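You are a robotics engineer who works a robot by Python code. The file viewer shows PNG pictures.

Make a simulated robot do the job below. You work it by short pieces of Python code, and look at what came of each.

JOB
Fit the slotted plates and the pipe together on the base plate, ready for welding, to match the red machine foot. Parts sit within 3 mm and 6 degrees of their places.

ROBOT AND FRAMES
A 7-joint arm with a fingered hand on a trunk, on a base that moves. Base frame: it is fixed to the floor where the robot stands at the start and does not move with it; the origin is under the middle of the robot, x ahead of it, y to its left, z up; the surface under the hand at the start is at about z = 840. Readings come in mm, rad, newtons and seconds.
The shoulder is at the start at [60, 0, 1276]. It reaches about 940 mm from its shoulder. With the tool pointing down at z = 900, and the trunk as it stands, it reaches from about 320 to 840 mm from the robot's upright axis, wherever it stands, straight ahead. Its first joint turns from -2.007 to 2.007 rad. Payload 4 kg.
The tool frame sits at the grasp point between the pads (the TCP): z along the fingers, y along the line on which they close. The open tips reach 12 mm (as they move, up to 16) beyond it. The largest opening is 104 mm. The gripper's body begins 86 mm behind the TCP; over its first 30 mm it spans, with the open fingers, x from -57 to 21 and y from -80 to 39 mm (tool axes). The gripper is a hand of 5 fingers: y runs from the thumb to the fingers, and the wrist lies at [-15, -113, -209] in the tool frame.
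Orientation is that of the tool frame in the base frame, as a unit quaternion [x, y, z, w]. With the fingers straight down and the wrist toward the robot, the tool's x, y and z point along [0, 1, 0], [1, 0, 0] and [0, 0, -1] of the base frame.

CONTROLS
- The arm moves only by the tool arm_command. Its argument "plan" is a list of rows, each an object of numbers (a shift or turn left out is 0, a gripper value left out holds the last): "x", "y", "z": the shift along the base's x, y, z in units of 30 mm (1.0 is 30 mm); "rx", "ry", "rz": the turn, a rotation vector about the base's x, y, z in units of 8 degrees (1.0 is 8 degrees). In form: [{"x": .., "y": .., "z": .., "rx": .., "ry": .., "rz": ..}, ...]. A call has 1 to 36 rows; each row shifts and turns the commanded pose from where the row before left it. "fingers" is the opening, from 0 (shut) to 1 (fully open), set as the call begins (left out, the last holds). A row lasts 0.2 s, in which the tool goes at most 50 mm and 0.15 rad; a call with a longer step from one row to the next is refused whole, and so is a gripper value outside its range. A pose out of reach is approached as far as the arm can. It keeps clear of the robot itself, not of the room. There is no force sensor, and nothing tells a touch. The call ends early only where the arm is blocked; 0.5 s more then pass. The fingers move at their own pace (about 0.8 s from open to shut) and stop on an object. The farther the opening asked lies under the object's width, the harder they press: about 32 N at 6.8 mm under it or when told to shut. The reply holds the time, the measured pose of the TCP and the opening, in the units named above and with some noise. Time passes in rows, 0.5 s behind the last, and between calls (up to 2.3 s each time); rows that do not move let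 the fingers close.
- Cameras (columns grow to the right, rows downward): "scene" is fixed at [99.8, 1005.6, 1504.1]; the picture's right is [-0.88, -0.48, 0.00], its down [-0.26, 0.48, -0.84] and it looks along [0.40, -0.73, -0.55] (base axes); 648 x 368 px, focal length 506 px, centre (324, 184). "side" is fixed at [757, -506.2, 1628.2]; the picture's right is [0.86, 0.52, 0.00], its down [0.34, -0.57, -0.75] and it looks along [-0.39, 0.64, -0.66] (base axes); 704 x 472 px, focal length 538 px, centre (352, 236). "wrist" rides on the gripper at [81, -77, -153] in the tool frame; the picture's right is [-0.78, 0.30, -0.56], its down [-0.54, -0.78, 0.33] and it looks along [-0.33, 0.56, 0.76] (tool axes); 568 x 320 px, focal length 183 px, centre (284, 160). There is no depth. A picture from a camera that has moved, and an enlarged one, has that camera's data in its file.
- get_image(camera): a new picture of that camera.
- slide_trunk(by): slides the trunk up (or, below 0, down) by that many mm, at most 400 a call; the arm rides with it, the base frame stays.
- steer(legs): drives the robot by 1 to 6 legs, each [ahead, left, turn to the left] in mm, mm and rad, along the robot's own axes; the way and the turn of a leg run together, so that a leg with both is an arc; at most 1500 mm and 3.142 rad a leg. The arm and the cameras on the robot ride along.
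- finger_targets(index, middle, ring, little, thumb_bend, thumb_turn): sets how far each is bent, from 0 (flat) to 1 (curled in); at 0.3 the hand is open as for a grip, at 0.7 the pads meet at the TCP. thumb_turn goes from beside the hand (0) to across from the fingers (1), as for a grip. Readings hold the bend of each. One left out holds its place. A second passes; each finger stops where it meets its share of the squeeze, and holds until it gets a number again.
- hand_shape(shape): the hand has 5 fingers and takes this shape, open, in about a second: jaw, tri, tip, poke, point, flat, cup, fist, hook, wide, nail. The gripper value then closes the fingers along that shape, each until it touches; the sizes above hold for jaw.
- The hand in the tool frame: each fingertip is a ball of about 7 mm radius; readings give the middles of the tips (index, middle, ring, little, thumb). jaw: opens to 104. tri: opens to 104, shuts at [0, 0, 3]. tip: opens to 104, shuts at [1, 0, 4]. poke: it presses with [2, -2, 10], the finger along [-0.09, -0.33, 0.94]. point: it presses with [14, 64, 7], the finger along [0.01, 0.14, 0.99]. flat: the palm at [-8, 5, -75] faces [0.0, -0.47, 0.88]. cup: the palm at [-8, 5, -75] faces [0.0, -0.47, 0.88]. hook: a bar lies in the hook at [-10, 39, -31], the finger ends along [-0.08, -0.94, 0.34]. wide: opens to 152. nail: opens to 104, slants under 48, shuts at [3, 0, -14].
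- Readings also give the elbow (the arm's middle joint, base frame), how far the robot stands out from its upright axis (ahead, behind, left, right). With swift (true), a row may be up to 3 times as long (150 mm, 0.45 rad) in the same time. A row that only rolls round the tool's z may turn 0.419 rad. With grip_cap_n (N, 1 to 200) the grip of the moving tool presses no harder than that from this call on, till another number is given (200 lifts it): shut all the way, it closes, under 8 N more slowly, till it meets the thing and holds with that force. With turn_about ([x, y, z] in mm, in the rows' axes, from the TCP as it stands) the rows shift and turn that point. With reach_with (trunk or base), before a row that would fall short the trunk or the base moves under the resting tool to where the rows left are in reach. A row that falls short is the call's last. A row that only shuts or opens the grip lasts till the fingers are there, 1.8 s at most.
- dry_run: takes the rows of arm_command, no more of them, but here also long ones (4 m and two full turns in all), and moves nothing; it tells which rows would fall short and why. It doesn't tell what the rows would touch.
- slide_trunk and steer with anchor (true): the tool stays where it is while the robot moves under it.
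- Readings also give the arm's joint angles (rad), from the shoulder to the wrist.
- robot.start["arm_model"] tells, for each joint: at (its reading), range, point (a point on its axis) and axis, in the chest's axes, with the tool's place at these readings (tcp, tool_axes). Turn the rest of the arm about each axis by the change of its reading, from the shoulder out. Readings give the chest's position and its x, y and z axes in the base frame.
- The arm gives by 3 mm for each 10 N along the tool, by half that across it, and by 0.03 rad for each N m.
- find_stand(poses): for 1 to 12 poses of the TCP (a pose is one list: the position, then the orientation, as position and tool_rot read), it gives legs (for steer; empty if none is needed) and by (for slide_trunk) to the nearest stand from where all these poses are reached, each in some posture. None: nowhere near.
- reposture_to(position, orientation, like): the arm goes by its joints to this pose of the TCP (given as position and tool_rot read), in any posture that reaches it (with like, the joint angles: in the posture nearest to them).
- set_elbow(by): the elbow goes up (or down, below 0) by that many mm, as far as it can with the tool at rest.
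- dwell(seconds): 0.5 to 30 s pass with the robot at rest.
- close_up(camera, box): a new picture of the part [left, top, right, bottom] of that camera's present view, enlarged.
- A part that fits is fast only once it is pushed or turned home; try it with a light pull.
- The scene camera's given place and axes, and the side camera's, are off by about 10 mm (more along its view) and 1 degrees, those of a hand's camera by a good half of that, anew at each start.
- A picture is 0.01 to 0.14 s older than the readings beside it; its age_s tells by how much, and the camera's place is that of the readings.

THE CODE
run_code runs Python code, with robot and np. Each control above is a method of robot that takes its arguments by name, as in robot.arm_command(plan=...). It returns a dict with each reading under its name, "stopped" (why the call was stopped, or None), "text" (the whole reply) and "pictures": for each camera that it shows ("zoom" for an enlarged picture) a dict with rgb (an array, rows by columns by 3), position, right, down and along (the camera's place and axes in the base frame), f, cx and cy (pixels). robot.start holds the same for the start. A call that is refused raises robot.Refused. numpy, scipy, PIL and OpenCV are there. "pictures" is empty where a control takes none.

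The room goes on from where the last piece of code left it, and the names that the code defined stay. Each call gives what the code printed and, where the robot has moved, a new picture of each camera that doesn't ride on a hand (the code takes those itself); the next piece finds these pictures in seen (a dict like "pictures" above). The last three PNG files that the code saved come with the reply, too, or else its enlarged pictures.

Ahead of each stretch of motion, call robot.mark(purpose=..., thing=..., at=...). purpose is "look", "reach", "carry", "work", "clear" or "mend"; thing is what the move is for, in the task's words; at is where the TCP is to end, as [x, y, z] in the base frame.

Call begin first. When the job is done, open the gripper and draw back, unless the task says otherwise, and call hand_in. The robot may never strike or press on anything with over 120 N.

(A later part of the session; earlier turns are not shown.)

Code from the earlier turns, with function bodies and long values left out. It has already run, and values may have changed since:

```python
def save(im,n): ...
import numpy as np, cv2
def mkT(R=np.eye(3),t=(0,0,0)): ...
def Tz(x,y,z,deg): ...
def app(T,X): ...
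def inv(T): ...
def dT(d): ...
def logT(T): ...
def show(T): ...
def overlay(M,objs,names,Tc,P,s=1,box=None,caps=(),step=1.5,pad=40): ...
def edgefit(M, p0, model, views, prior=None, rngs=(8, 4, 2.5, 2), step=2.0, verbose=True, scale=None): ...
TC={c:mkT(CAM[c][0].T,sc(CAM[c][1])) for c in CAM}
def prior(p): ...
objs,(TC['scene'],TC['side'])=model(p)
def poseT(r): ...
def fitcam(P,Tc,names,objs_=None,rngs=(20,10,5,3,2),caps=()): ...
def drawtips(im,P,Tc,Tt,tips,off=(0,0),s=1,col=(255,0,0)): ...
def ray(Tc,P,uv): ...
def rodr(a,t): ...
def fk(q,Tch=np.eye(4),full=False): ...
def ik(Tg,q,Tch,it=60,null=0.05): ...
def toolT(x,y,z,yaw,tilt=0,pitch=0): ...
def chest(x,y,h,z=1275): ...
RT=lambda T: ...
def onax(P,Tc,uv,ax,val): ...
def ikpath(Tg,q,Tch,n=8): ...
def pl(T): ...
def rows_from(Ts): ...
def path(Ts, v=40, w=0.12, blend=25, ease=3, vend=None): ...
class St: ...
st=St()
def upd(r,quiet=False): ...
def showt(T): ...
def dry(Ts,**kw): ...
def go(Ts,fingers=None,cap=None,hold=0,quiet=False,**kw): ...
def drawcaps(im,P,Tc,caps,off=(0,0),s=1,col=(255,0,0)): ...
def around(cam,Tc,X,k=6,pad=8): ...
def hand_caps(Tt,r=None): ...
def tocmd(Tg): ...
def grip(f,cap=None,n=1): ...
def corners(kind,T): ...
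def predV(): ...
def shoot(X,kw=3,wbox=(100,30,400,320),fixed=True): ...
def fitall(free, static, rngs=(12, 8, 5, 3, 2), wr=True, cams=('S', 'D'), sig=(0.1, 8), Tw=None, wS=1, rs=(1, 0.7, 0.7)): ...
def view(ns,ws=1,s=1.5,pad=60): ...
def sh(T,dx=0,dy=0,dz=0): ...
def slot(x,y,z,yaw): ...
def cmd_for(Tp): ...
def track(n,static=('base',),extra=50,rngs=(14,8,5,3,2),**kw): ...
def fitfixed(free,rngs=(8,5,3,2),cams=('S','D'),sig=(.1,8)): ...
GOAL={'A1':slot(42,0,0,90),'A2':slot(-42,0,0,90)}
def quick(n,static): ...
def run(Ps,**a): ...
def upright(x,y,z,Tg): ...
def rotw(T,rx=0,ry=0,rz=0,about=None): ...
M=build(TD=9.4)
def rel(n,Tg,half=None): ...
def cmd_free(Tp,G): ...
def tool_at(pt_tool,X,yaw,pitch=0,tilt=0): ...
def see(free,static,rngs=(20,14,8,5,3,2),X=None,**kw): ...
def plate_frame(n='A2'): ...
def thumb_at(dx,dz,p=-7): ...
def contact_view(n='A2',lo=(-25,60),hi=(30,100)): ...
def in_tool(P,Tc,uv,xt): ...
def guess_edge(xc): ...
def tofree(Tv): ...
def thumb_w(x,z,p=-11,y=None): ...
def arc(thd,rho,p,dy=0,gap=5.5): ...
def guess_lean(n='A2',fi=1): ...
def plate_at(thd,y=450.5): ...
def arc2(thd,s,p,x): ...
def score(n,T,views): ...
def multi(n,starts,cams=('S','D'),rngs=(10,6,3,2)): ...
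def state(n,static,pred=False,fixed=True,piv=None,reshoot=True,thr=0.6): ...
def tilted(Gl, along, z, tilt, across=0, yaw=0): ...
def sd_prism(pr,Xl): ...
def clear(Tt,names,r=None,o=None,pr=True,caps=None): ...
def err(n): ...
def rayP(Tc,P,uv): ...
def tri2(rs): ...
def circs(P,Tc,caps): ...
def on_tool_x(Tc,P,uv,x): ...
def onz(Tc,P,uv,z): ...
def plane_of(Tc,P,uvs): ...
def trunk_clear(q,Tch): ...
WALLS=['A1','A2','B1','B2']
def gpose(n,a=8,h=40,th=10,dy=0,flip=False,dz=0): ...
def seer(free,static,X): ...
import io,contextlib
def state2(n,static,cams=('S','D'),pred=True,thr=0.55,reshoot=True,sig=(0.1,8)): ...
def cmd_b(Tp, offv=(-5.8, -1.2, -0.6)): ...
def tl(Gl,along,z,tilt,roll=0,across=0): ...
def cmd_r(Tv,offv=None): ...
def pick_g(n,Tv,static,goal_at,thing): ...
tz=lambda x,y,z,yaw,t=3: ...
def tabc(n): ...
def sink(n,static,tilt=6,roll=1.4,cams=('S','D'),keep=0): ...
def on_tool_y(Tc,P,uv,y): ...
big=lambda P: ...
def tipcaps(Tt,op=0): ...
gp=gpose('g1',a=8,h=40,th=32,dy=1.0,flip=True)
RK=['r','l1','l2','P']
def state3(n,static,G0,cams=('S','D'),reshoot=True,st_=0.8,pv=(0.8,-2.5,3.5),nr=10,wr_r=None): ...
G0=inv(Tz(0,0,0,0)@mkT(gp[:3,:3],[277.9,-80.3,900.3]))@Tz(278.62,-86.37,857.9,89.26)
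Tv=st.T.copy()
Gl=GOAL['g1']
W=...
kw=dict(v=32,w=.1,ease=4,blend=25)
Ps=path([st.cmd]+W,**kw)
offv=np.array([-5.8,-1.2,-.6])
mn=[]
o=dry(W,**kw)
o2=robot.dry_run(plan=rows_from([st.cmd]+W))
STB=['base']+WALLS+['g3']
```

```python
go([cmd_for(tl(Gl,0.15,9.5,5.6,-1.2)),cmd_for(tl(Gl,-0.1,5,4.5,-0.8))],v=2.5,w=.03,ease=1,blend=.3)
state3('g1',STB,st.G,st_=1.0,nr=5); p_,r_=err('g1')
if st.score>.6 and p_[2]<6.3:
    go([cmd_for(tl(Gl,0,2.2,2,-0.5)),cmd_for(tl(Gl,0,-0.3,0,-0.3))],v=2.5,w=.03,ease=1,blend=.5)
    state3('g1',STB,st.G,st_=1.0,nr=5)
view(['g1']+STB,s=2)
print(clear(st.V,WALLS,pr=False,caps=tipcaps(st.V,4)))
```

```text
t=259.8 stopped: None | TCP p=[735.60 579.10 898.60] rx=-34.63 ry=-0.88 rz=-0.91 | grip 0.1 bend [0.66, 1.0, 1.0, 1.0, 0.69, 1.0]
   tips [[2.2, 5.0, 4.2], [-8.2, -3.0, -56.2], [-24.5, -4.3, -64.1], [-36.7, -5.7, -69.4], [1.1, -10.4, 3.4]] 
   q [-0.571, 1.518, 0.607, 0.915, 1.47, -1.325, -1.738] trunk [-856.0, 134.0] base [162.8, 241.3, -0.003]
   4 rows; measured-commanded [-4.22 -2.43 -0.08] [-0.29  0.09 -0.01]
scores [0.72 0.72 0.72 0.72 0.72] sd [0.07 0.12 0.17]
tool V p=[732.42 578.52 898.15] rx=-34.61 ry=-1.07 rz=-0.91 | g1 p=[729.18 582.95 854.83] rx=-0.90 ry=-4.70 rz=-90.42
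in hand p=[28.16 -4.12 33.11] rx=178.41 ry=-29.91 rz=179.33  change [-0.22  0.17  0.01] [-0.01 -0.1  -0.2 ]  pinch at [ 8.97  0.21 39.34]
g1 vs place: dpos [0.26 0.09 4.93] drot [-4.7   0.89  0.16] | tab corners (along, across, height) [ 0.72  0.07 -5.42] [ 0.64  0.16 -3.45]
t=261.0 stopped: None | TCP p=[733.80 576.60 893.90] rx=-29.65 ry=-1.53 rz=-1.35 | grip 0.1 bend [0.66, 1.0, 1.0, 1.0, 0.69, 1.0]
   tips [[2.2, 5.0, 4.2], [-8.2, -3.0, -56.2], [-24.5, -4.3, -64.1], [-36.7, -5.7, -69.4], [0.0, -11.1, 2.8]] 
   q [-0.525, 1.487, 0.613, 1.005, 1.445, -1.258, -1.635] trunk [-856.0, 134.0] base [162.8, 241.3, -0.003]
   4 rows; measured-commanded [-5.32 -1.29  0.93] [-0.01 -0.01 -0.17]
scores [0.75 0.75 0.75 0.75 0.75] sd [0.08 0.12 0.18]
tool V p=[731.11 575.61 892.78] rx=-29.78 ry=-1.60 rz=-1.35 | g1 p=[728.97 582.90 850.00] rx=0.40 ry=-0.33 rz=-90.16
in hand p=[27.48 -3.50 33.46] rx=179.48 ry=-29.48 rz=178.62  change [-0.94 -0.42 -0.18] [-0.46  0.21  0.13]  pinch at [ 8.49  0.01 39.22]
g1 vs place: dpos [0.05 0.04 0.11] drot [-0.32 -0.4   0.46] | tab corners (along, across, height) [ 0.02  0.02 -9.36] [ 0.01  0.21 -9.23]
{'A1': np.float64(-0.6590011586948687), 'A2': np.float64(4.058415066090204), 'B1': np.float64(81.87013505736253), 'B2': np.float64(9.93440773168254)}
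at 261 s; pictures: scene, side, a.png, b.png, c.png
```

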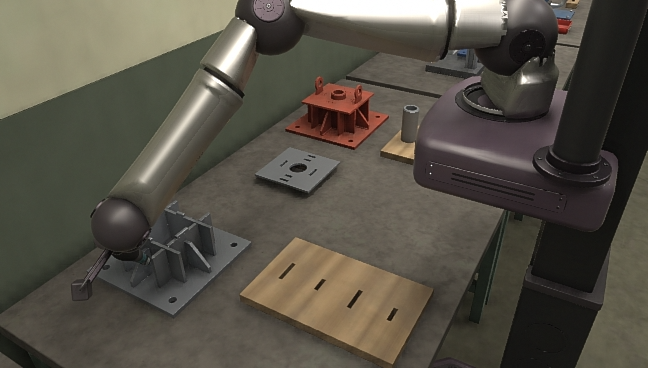

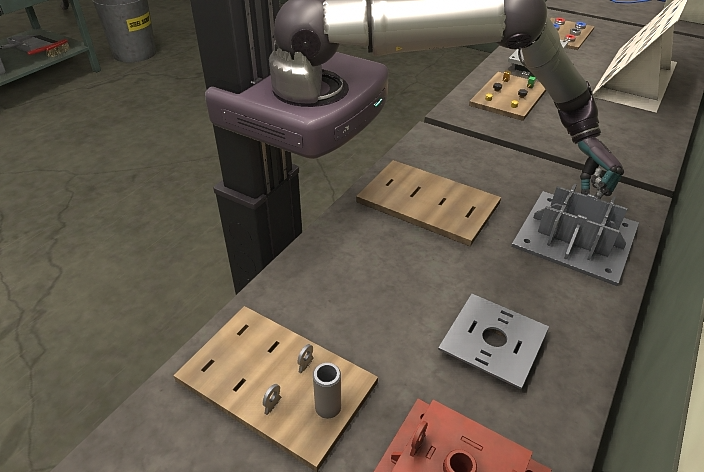

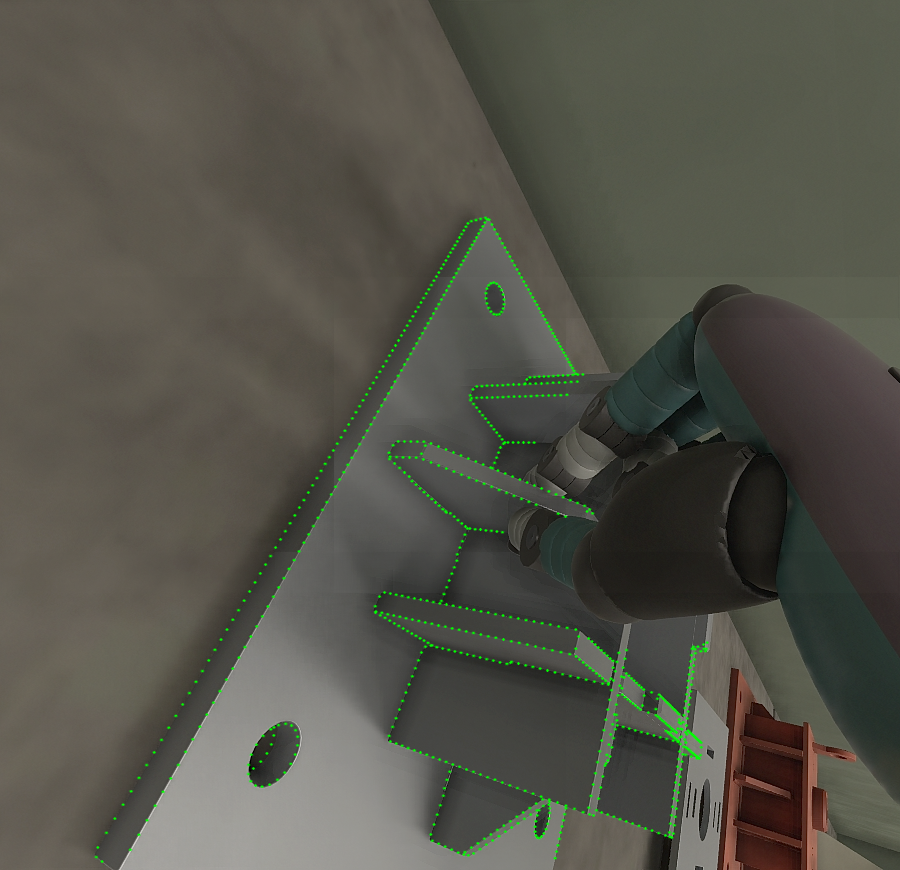

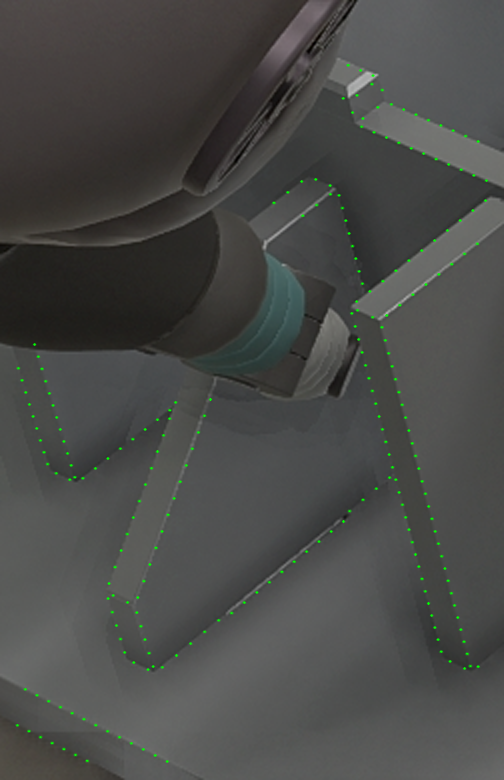

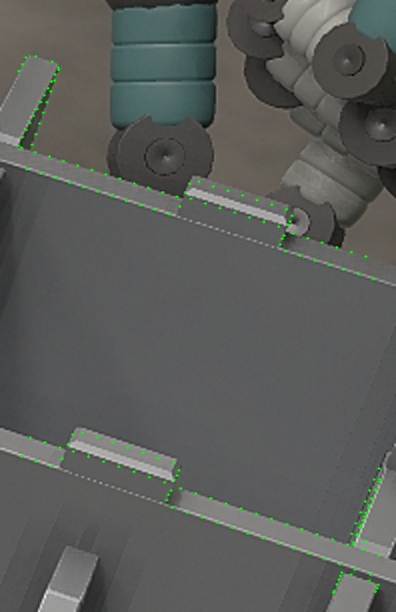

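```python
robot.mark(purpose='clear',thing='fourth gusset plate',at=[737,600,990])
grip(0.115)
o1=sh(st.cmd,dx=-1,dy=28,dz=36)
go([o1,tocmd(toolT(728,585,985,0,-14))],v=30,w=.1,ease=2,blend=15)
GS=['g1','g2','g3','g4']
see(GS,['base']+WALLS,rngs=(6,4,3,2),sig=(0.05,1.5))
for n in GS: rel(n,GOAL[n])
Xt=app(objs['top'][1],np.array([[x,y,z] for x in (-95,95) for y in (-95,95) for z in (-22,0)]))
save(around('scene',TC['scene'],Xt)['rgb'],'b.png'); save(around('side',TC['side'],Xt)['rgb'],'c.png')
save(overlay(M,objs,GS,st.Tw,st.W,s=1,caps=st.caps,box=[0,0,900,870],step=2.5),'a.png')
```

```text
t=262.5 stopped: None | TCP p=[734.80 577.00 892.50] rx=-29.65 ry=-1.38 rz=-1.40 | grip 13.4 bend [0.65, 0.94, 0.95, 0.97, 0.64, 1.0]
   tips [[1.2, 12.8, 4.2], [-8.1, -3.5, -48.8], [-25.7, -7.3, -55.7], [-36.5, -8.0, -62.8], [0.7, -15.4, 3.5]] 
   q [-0.525, 1.487, 0.613, 1.005, 1.445, -1.257, -1.634] trunk [-856.0, 134.0] base [162.8, 241.3, -0.003]
t=264.2 stopped: None | TCP p=[732.10 585.90 985.10] rx=-14.13 ry=-0.14 rz=0.18 | grip 13.0 bend [0.65, 0.93, 0.95, 0.96, 0.65, 1.0]
   tips [[1.2, 12.8, 4.2], [-8.1, -3.5, -48.8], [-25.0, -6.7, -54.7], [-35.4, -8.3, -62.0], [-0.3, -14.7, 3.4]] 
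   q [-0.344, 1.206, 0.714, 1.319, 1.477, -1.087, -1.529] trunk [-856.0, 134.0] base [162.8, 241.3, -0.003]
   6 rows; measured-commanded [-3.91 -1.38 -0.09] [-0.27 -0.17 -0.  ]
0:base n658 0.16 | 0:A1 n184 0.23 | 0:A2 n342 0.31 | 0:B1 n217 0.18 | 0:B2 n391 0.17 | 0:g1 n144 0.17 | 0:g2 n4 0.41 | 0:g3 n124 0.13 | 1:g1 n116 0.21 | 1:g3 n153 0.33 | 1:g4 n21 0.53 | 2:g2 n86 0.32 | 2:g3 n87 0.25 | 2:g4 n160 0.25
tool V p=[728.22 585.16 985.01] rx=-14.22 ry=-0.20 rz=0.07  reading-V [3.88 0.74 0.09] [0.09 0.06 0.11] sd [0.17 0.13 0.1 ]
g1 p=[729.02 582.98 850.01] rx=0.50 ry=-0.45 rz=-90.27 sd [0.16 0.24 0.22] [0.16 0.12 0.13]
g2 p=[800.88 509.56 850.87] rx=0.11 ry=1.55 rz=177.96 sd [0.77 0.17 1.07] [0.13 0.57 0.22]
g3 p=[655.93 511.35 850.05] rx=-0.16 ry=0.10 rz=-1.38 sd [0.13 0.11 0.16] [0.06 0.08 0.05]
g4 p=[727.00 438.02 850.46] rx=0.74 ry=1.15 rz=91.30 sd [0.1  0.52 0.11] [0.39 0.06 0.11]
g1 vs place: dpos [0.1  0.12 0.11] drot [-0.45 -0.5   0.35] | tab corners (along, across, height) [-0.04  0.1  -9.38] [-0.04  0.25 -9.19]
g2 vs place: dpos [ 0.74 -0.52  0.97] drot [-0.13 -1.55 -1.42] | tab corners (along, across, height) [-0.99  0.84 -8.1 ] [-1.01  0.25 -8.75]
g3 vs place: dpos [-0.21 -0.29  0.15] drot [-0.16  0.1  -0.77] | tab corners (along, across, height) [-0.23 -0.16 -9.23] [-0.23 -0.48 -9.27]
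g4 vs place: dpos [-0.36 -0.86  0.56] drot [-1.16  0.72  1.91] | tab corners (along, across, height) [-1.04  0.07 -8.6 ] [-1.06  0.88 -9.08]
at 264 s; pictures: scene, side, b.png, c.png, a.png
```

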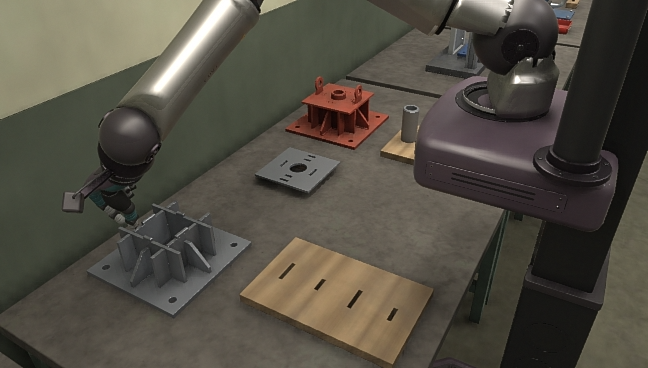

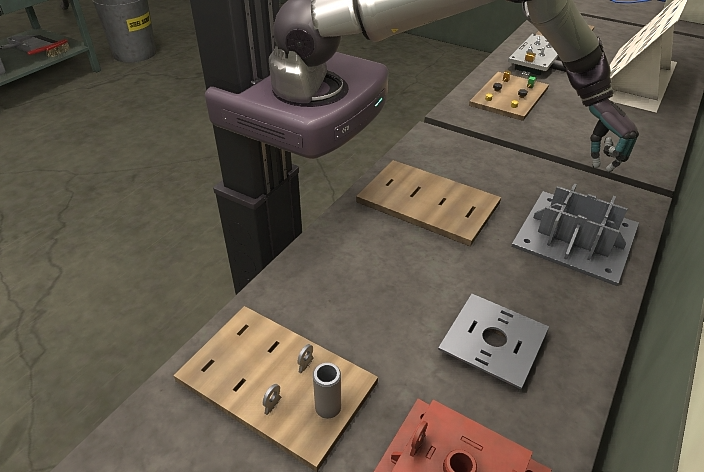

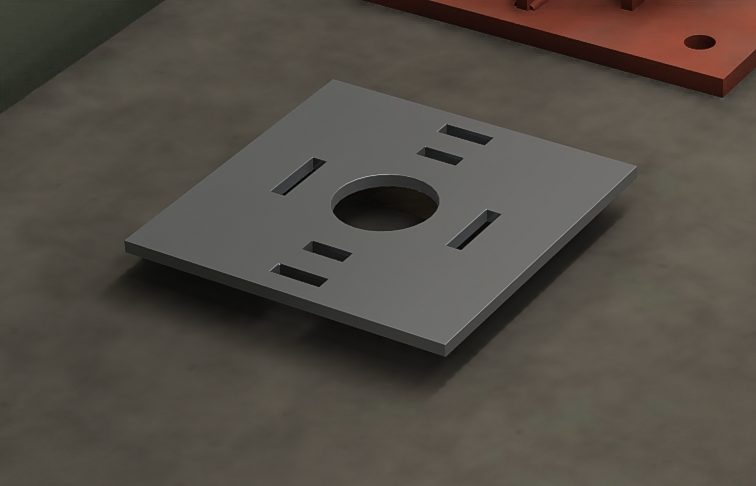

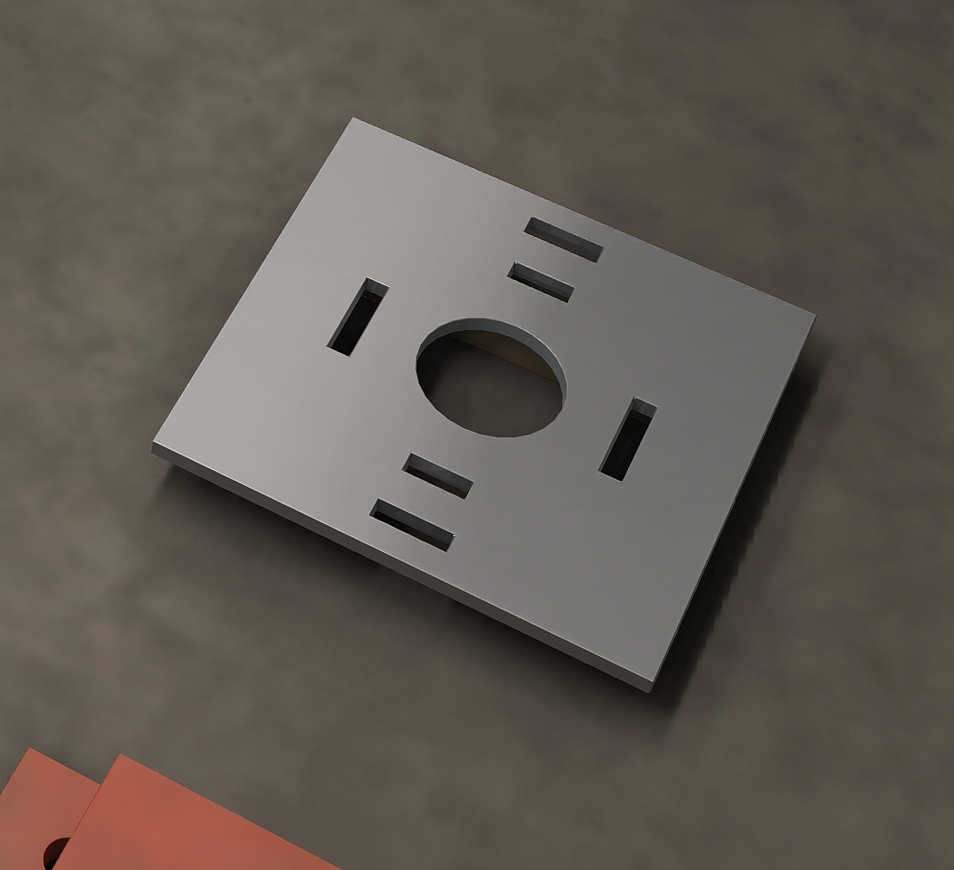

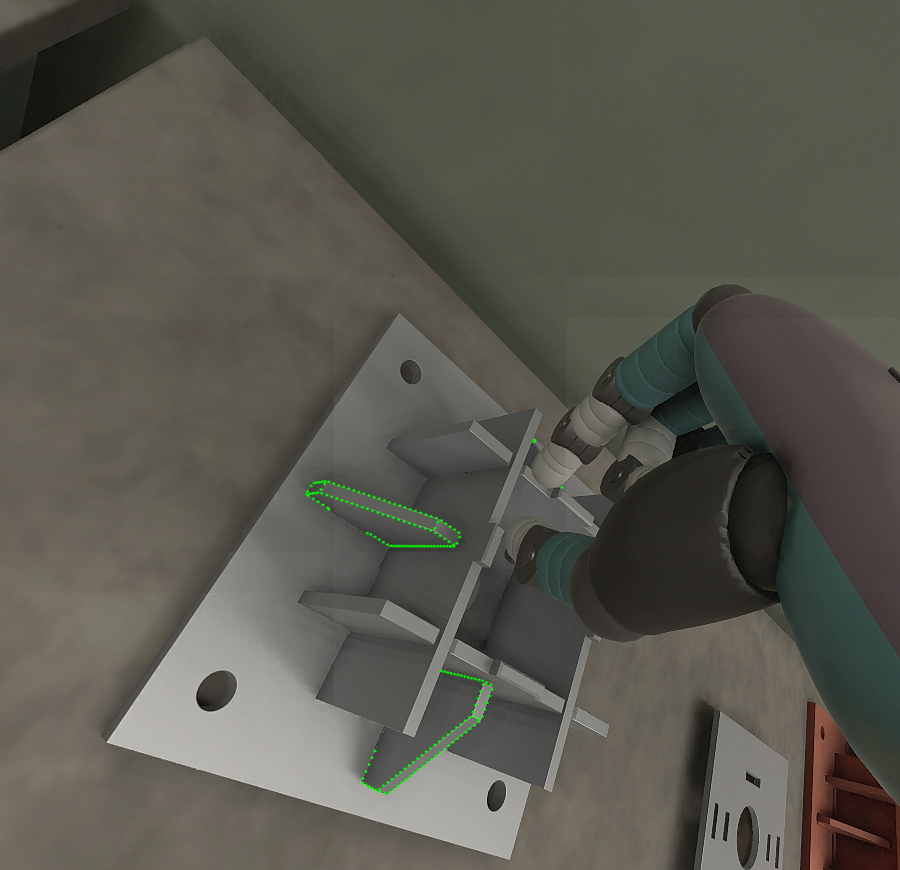

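```python
for pt in (9,-9):
    T=toolT(0,0,0,0,0,pt); print(pt,app(T,[0,-32,2.5]),app(T,[0,32,4]),app(T,[-15,-113,-209]))
PT=9 if app(toolT(0,0,0,0,0,9),[0,-32,2.5])[2]<app(toolT(0,0,0,0,0,9),[0,32,4])[2] else -9
Ttop=objs['top'][1]; print(show(Ttop), corners('top',np.eye(4))[:,2].min(), corners('top',np.eye(4))[:,2].max())
gtop=tool_at([0,0,3.3],app(Ttop,[48.9,0,-7]),-0.91,pitch=PT)
print(showt(gtop),app(gtop,[0,-31.6,2.5]),app(gtop,[0,31.6,4]))
hv=cmd_r(sh(gtop,dz=30),offv=(-6.5,-3.5,-0.6))
W=[sh(hv,dy=170,dz=95),sh(hv,dz=40),hv]; kw=dict(v=45,w=.14,blend=30)
o=dry(W,**kw)
if 'every row is in reach' in o['text']:
    robot.mark(purpose='reach',thing='top plate',at=[728,135,858])
    upd(robot.hand_shape(shape='tri'))
    go(W,fingers=0.67,cap=25,**kw)
    see([],['top','rbase'] if False else ['top'],X=np.vstack([corners(*objs['top']),gtop[:3,3]+[0,0,110],gtop[:3,3]+[60,0,60]])); print('V-cmd',st.V[:3,3]-st.cmd[:3,3])
    view(['top'],s=1.5)
```

```text
9 [-32.     0.     2.54] [30.98  0.   -8.96] [-78.91 -15.   224.1 ]
-9 [-31.21   0.    -7.48] [32.23  0.    1.06] [-144.3   -15.    188.75]
p=[672.90 132.83 862.01] rx=0.00 ry=0.00 rz=-0.91 -6.0 0.0
p=[721.28 132.06 858.27] rx=0.00 ry=-9.00 rz=-0.91 [690.46 132.55 850.86] [753.11 131.55 859.27]
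14 rows: every row is in reach
fingertips at the last pose, as now bent (base frame): [[736.0, 135.0, 886.0], [711.0, 126.0, 935.0], [707.0, 109.0, 942.0], [705.0, 98.0, 948.0], [709.0, 134.0, 883.0]]
t=265.1 stopped: None | TCP p=[732.00 585.80 984.90] rx=-14.21 ry=-0.06 rz=0.17 | grip 94.9 bend [0.31, 0.34, 0.95, 0.96, 0.34, 0.98]
   tips [[8.3, 56.8, 3.0], [-8.8, 54.0, 4.2], [-25.0, -6.7, -54.7], [-35.4, -8.3, -62.0], [-0.2, -57.8, 1.8]] 
   q [-0.344, 1.206, 0.714, 1.319, 1.478, -1.087, -1.531] trunk [-856.0, 134.0] base [162.8, 241.3, -0.003]
t=269.1 stopped: None | TCP p=[723.70 133.30 889.00] rx=0.13 ry=-8.52 rz=-0.66 | grip 71.1 bend [0.43, 0.43, 0.95, 0.96, 0.43, 0.99]
   tips [[9.0, 41.7, 4.7], [-8.8, 41.8, 4.0], [-25.0, -6.7, -54.7], [-37.2, -7.4, -62.0], [-0.1, -42.9, 2.5]] 
   q [0.834, 1.276, 0.572, 1.836, -0.005, -0.531, -0.808] trunk [-856.0, 134.0] base [162.8, 241.3, -0.003]
   14 rows; measured-commanded [-4.08 -2.26  0.13] [-0.21  0.29  0.05]
0:top n643 0.29
tool V p=[721.43 132.56 887.73] rx=0.22 ry=-8.67 rz=-0.71  reading-V [2.27 0.74 1.27] [-0.09  0.15  0.03] sd [0.3  0.25 0.13]
V-cmd [-6.35 -2.99 -1.14]
at 269 s; pictures: scene, side, a.png, b.png, c.png
```

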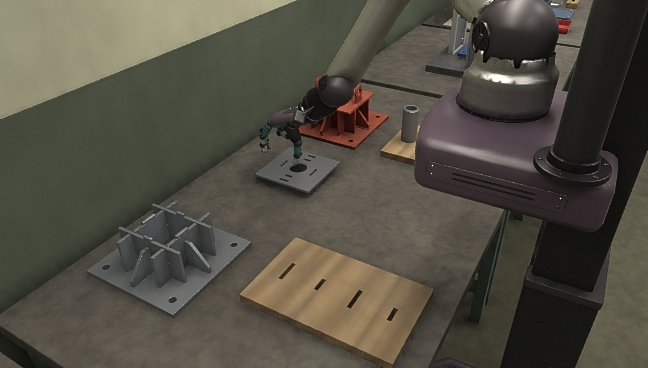

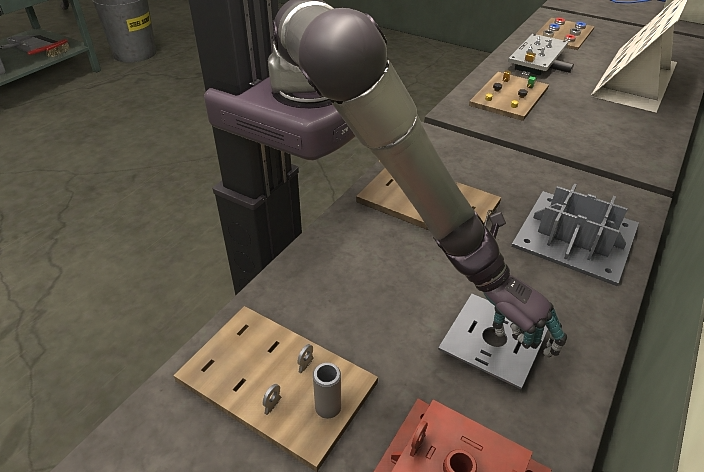

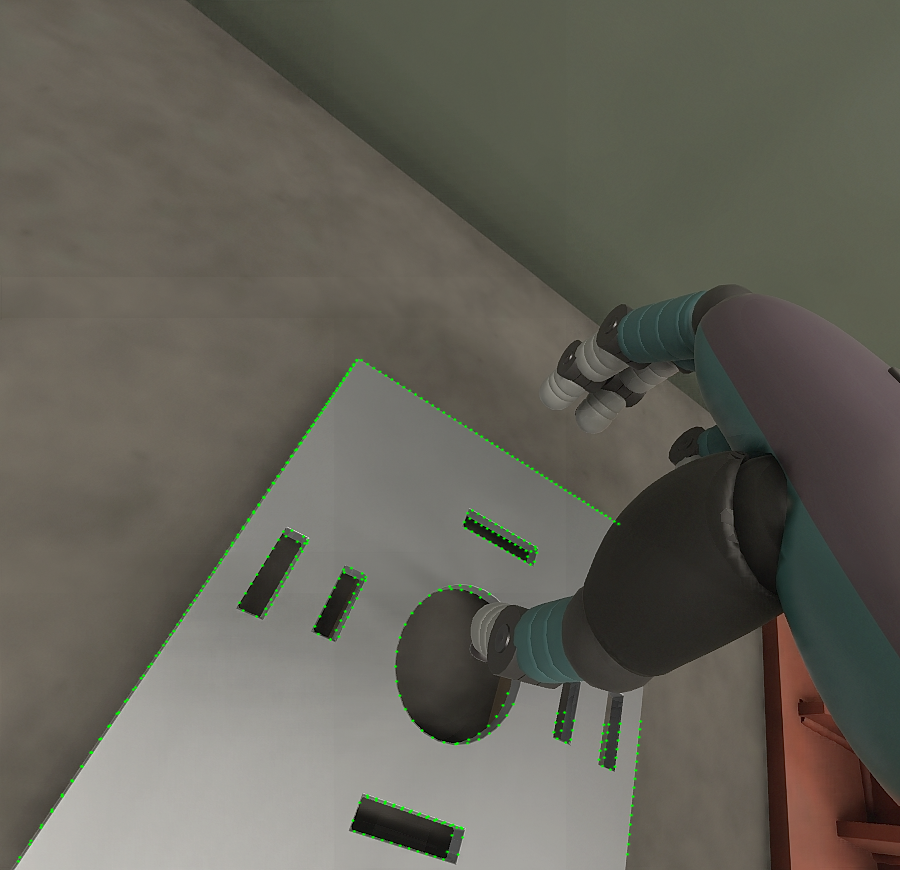

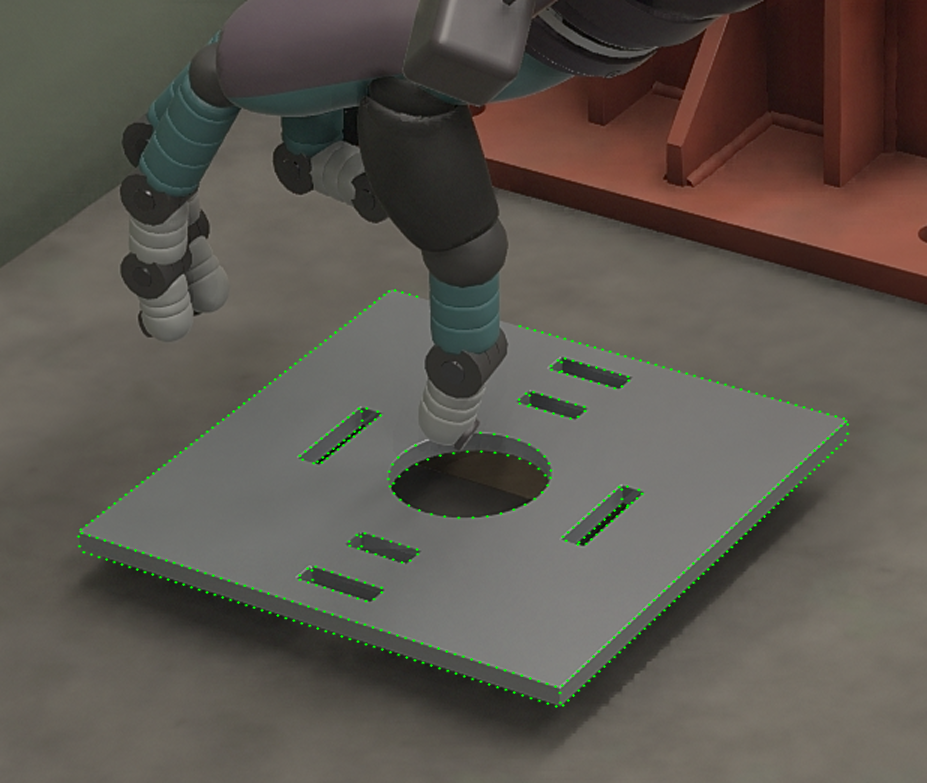

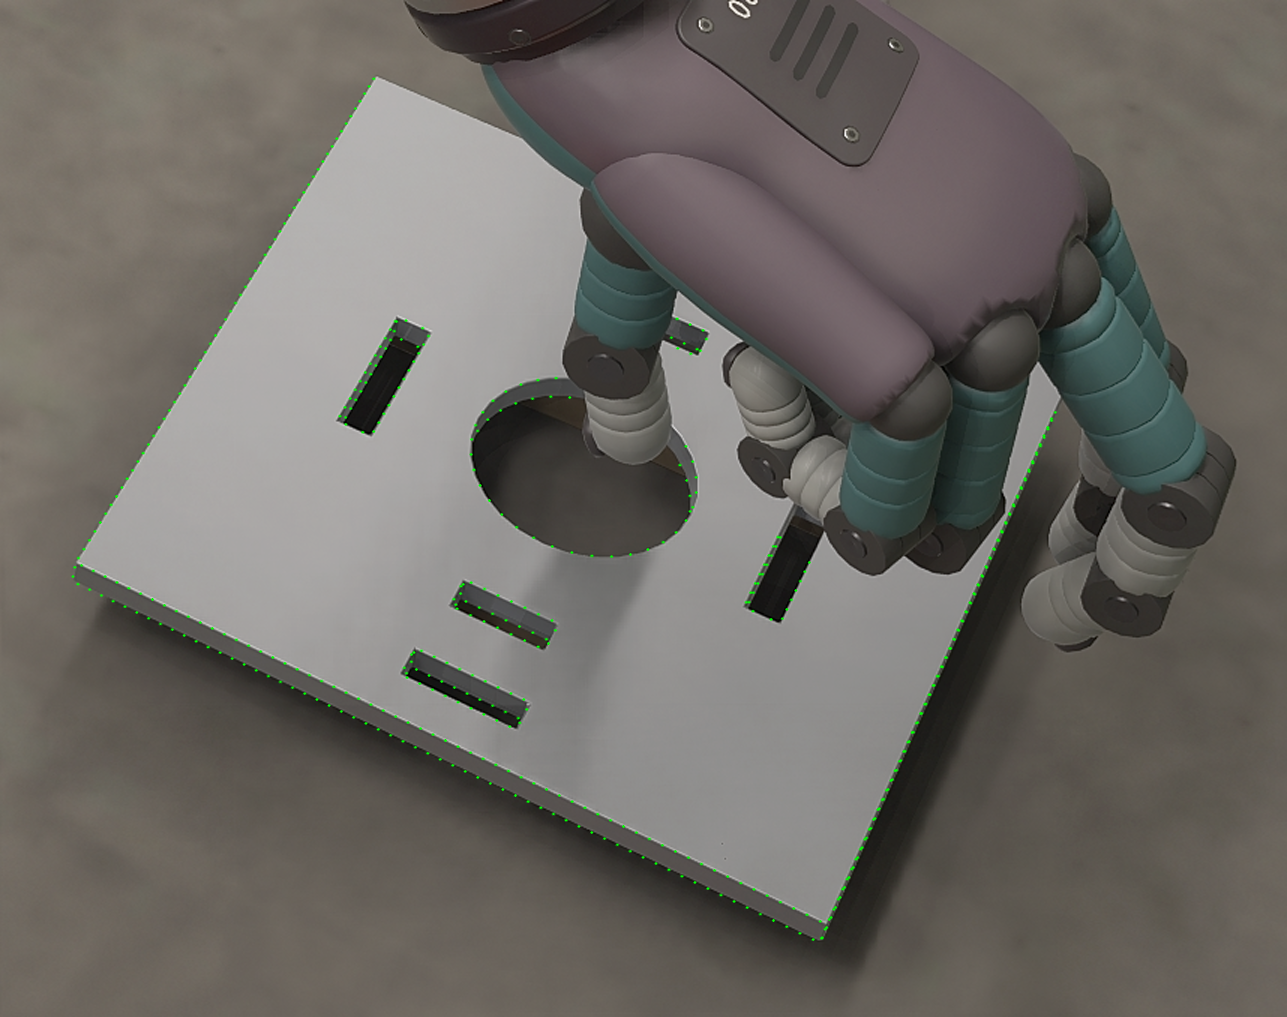

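```python
for nm,cam,P,us,x in (('thumb IP','scene',st.S,(452,369),8.5),('idx DIP','scene',st.S,(143,276),17),('idx PIP','scene',st.S,(146,200),19),('thumb IP','side',st.D,(605,366),-8.5),('mid DIP','side',st.D,(1122,607),-17),('mid PIP','side',st.D,(1167,515),-19),('thumb ball','side',st.D,(630,427),0),('mid ball','side',st.D,(1058,607),-8.8),('ring PIP','side',st.D,(932,545),-38)):
    p=on_tool_x(TC[cam],P,np.array(us)/1.5,x); print(nm,np.round(p,1),np.round(app(st.V,p),1))
print(np.round(app(st.V,np.array(st.r['fingertips'])),1))
```

```text
thumb IP [  8.5 -47.9 -19.6] [671.2 141.6 899.9]
idx DIP [ 17.   45.3 -12.5] [764.5 149.  907. ]
idx PIP [ 19.   44.4 -38.2] [759.8 150.9 932.3]
thumb IP [ -8.5 -46.1 -21.1] [672.5 124.6 901.6]
mid DIP [-17.   53.7 -12.4] [772.4 114.9 908.1]
mid PIP [-19.   59.  -42.1] [773.2 112.8 938.1]
thumb ball [  0.  -43.2   3.1] [679.2 133.1 878.2]
mid ball [-8.8 41.4  2.8] [762.6 123.3 891.2]
ring PIP [-38.   24.  -36.2] [739.3  94.2 927. ]
[[763.5 141.1 889.4]
 [763.2 123.3 890. ]
 [706.3 107.5 940.7]
 [704.3  95.3 947.8]
 [679.4 133.  878.8]]
at 269 s; pictures: none, as the robot has not moved
```

```python
gtop=tool_at([0,0,3.3],app(Ttop,[48.8,0,-5.8]),-0.91,pitch=-11)
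print(app(gtop,[0,-39,2.5]),app(gtop,[0,-31.6,2.5]),app(gtop,[0,31.6,4.2]))
go([tocmd(sh(gtop,dz=16)),tocmd(gtop)],v=10,ease=2,fingers=0.61,blend=2)
XT=np.vstack([corners(*objs['top']),gtop[:3,3]+[0,0,70],gtop[:3,3]+[60,0,60]])
see([],['top'],X=XT); tips=app(st.V,np.array(st.r['fingertips'])); print(app(inv(Ttop),tips)[[0,1,4]])
view(['top'],s=1.5)
```

```text
[683.27 132.66 849.56] [690.53 132.55 850.97] [752.88 131.55 861.36]
t=270.7 stopped: None | TCP p=[723.30 133.70 860.00] rx=0.43 ry=-10.88 rz=-1.10 | grip 64.9 bend [0.45, 0.46, 0.95, 0.96, 0.45, 0.99]
   tips [[9.3, 39.6, 4.1], [-9.2, 39.0, 4.7], [-24.7, -6.6, -56.6], [-36.0, -8.1, -62.1], [0.5, -40.2, 2.6]] 
   q [0.86, 1.384, 0.576, 1.798, -0.105, -0.599, -0.792] trunk [-856.0, 134.0] base [162.8, 241.3, -0.003]
   5 rows; measured-commanded [-4.12 -1.35 -0.6 ] [ 0.31  0.25 -0.1 ]
0:top n625 0.37
tool V p=[720.83 132.37 859.64] rx=0.39 ry=-11.05 rz=-1.11  reading-V [2.47 1.33 0.36] [0.05 0.17 0.02] sd [0.2  0.18 0.09]
[[ 87.6    9.5    1.25]
 [ 87.09  -9.     0.42]
 [  8.97   0.96 -12.63]]
at 271 s; pictures: scene, side, a.png, b.png, c.png
```

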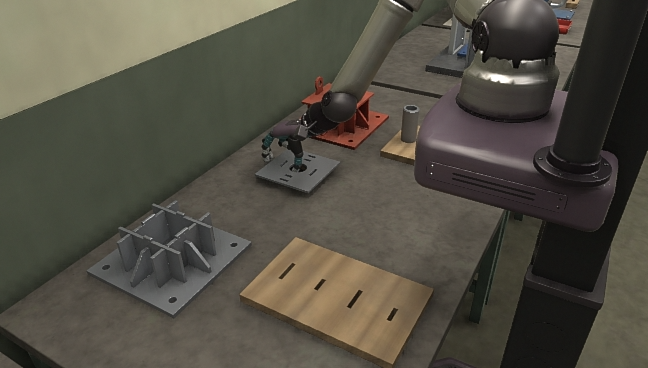

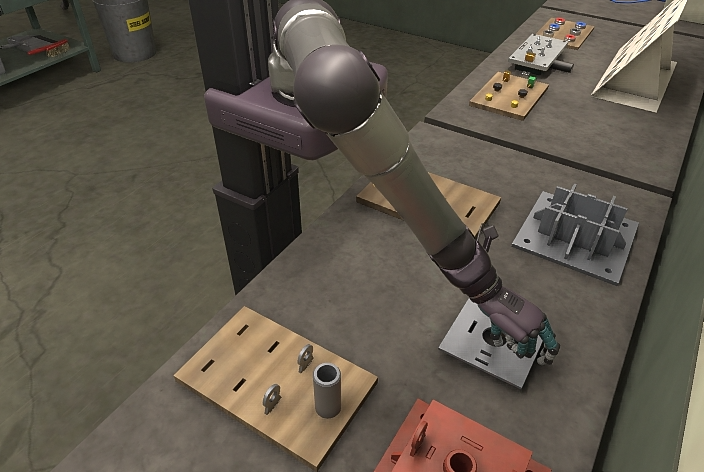

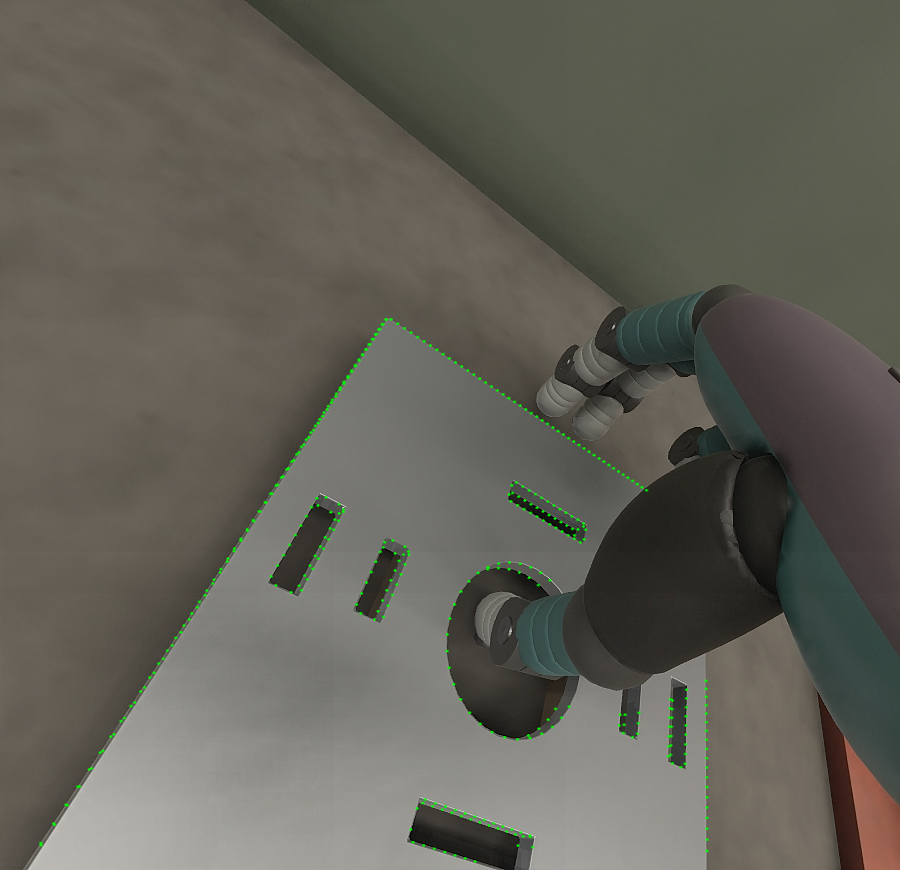

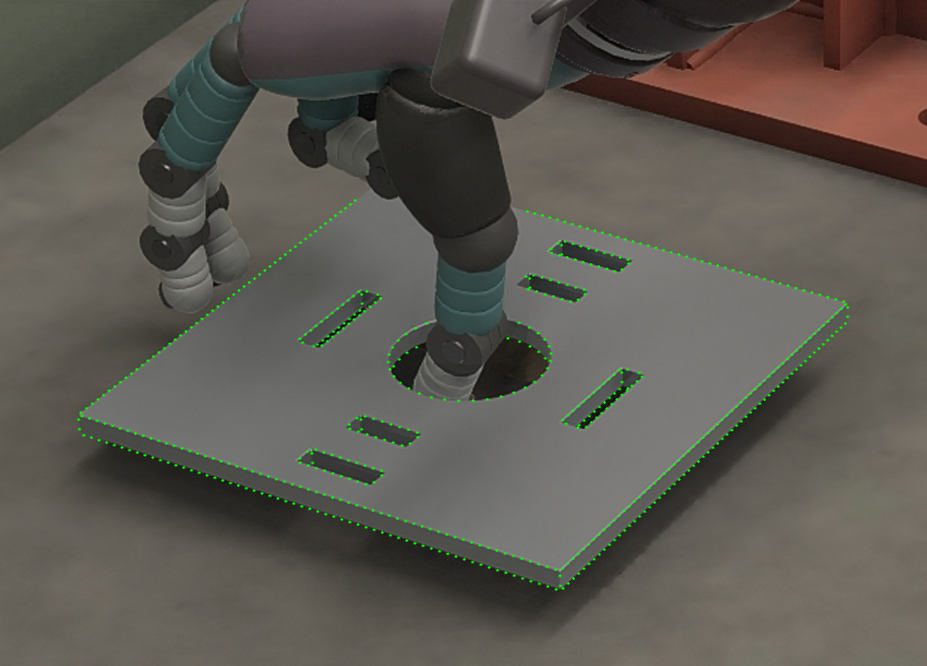

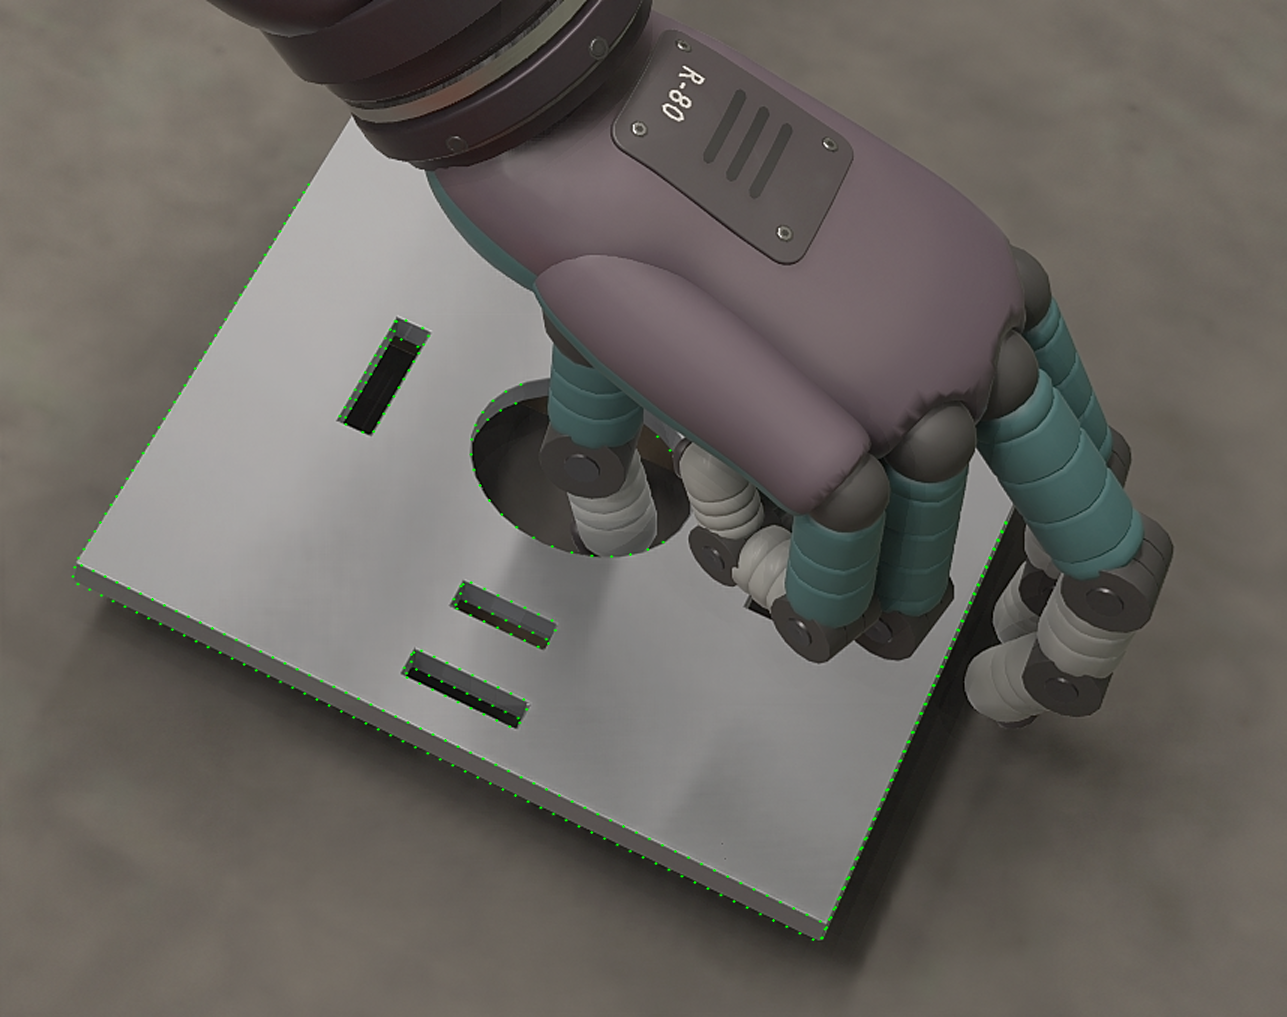

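```python
def topstate(static=(),pred=True,rngs=(12,8,5,3,2)):
    if pred: objs['top']=('top',predV()@st.G)
    X=np.vstack([corners(*objs['top']),predV()[:3,3]+[0,0,70],predV()[:3,3]+[60,0,60]])
    shoot(X); fitall(['top'],list(static),rngs=rngs)
    G_=inv(st.V)@objs['top'][1]; d=logT(inv(st.G)@G_); st.G=G_
    print('in hand',show(G_),' change',np.degrees(d[:3]),d[3:]); print('tips in plate',np.round(app(inv(G_),np.array(st.r['fingertips']))[[0,1,4]],1).tolist(),'V-cmd',st.V[:3,3]-st.cmd[:3,3])
Ttop0=Ttop.copy(); st.G=inv(st.V)@Ttop
grip(0.33,cap=25)
topstate(pred=False); view(['top'],s=1.5)
```

```text
t=272.1 stopped: None | TCP p=[722.40 133.90 860.00] rx=0.34 ry=-11.28 rz=-0.93 | grip 42.8 bend [0.52, 0.52, 1.0, 1.0, 0.55, 1.0]
   tips [[8.2, 29.5, 4.3], [-9.7, 30.5, 3.7], [-23.8, -7.4, -63.2], [-35.4, -7.1, -68.7], [0.0, -30.0, 3.4]] 
   q [0.866, 1.391, 0.578, 1.798, -0.117, -0.606, -0.792] trunk [-856.0, 134.0] base [162.8, 241.3, -0.003]
0:top n601 0.38 | 1:top n827 0.38 | 2:top n556 0.32
tool V p=[721.45 132.23 858.18] rx=0.36 ry=-11.40 rz=-1.03  reading-V [0.95 1.67 1.82] [-0.02  0.12  0.1 ] sd [0.22 0.2  0.11]
top p=[671.97 132.86 861.99] rx=-0.00 ry=-0.01 rz=-1.20 sd [0.03 0.04 0.03] [0.02 0.03 0.02]
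in hand p=[-0.18 -47.75 -13.53] rx=179.60 ry=-11.39 rz=90.24  change [ 0.02  0.34 -0.36] [-1.53  0.21  1.75]
tips in plate [[79.2, 8.7, -2.2], [80.1, -9.2, -1.5], [20.7, 0.3, -13.1]] V-cmd [-5.97 -2.83 -2.42]
at 272 s; pictures: scene, side, a.png, b.png, c.png
```

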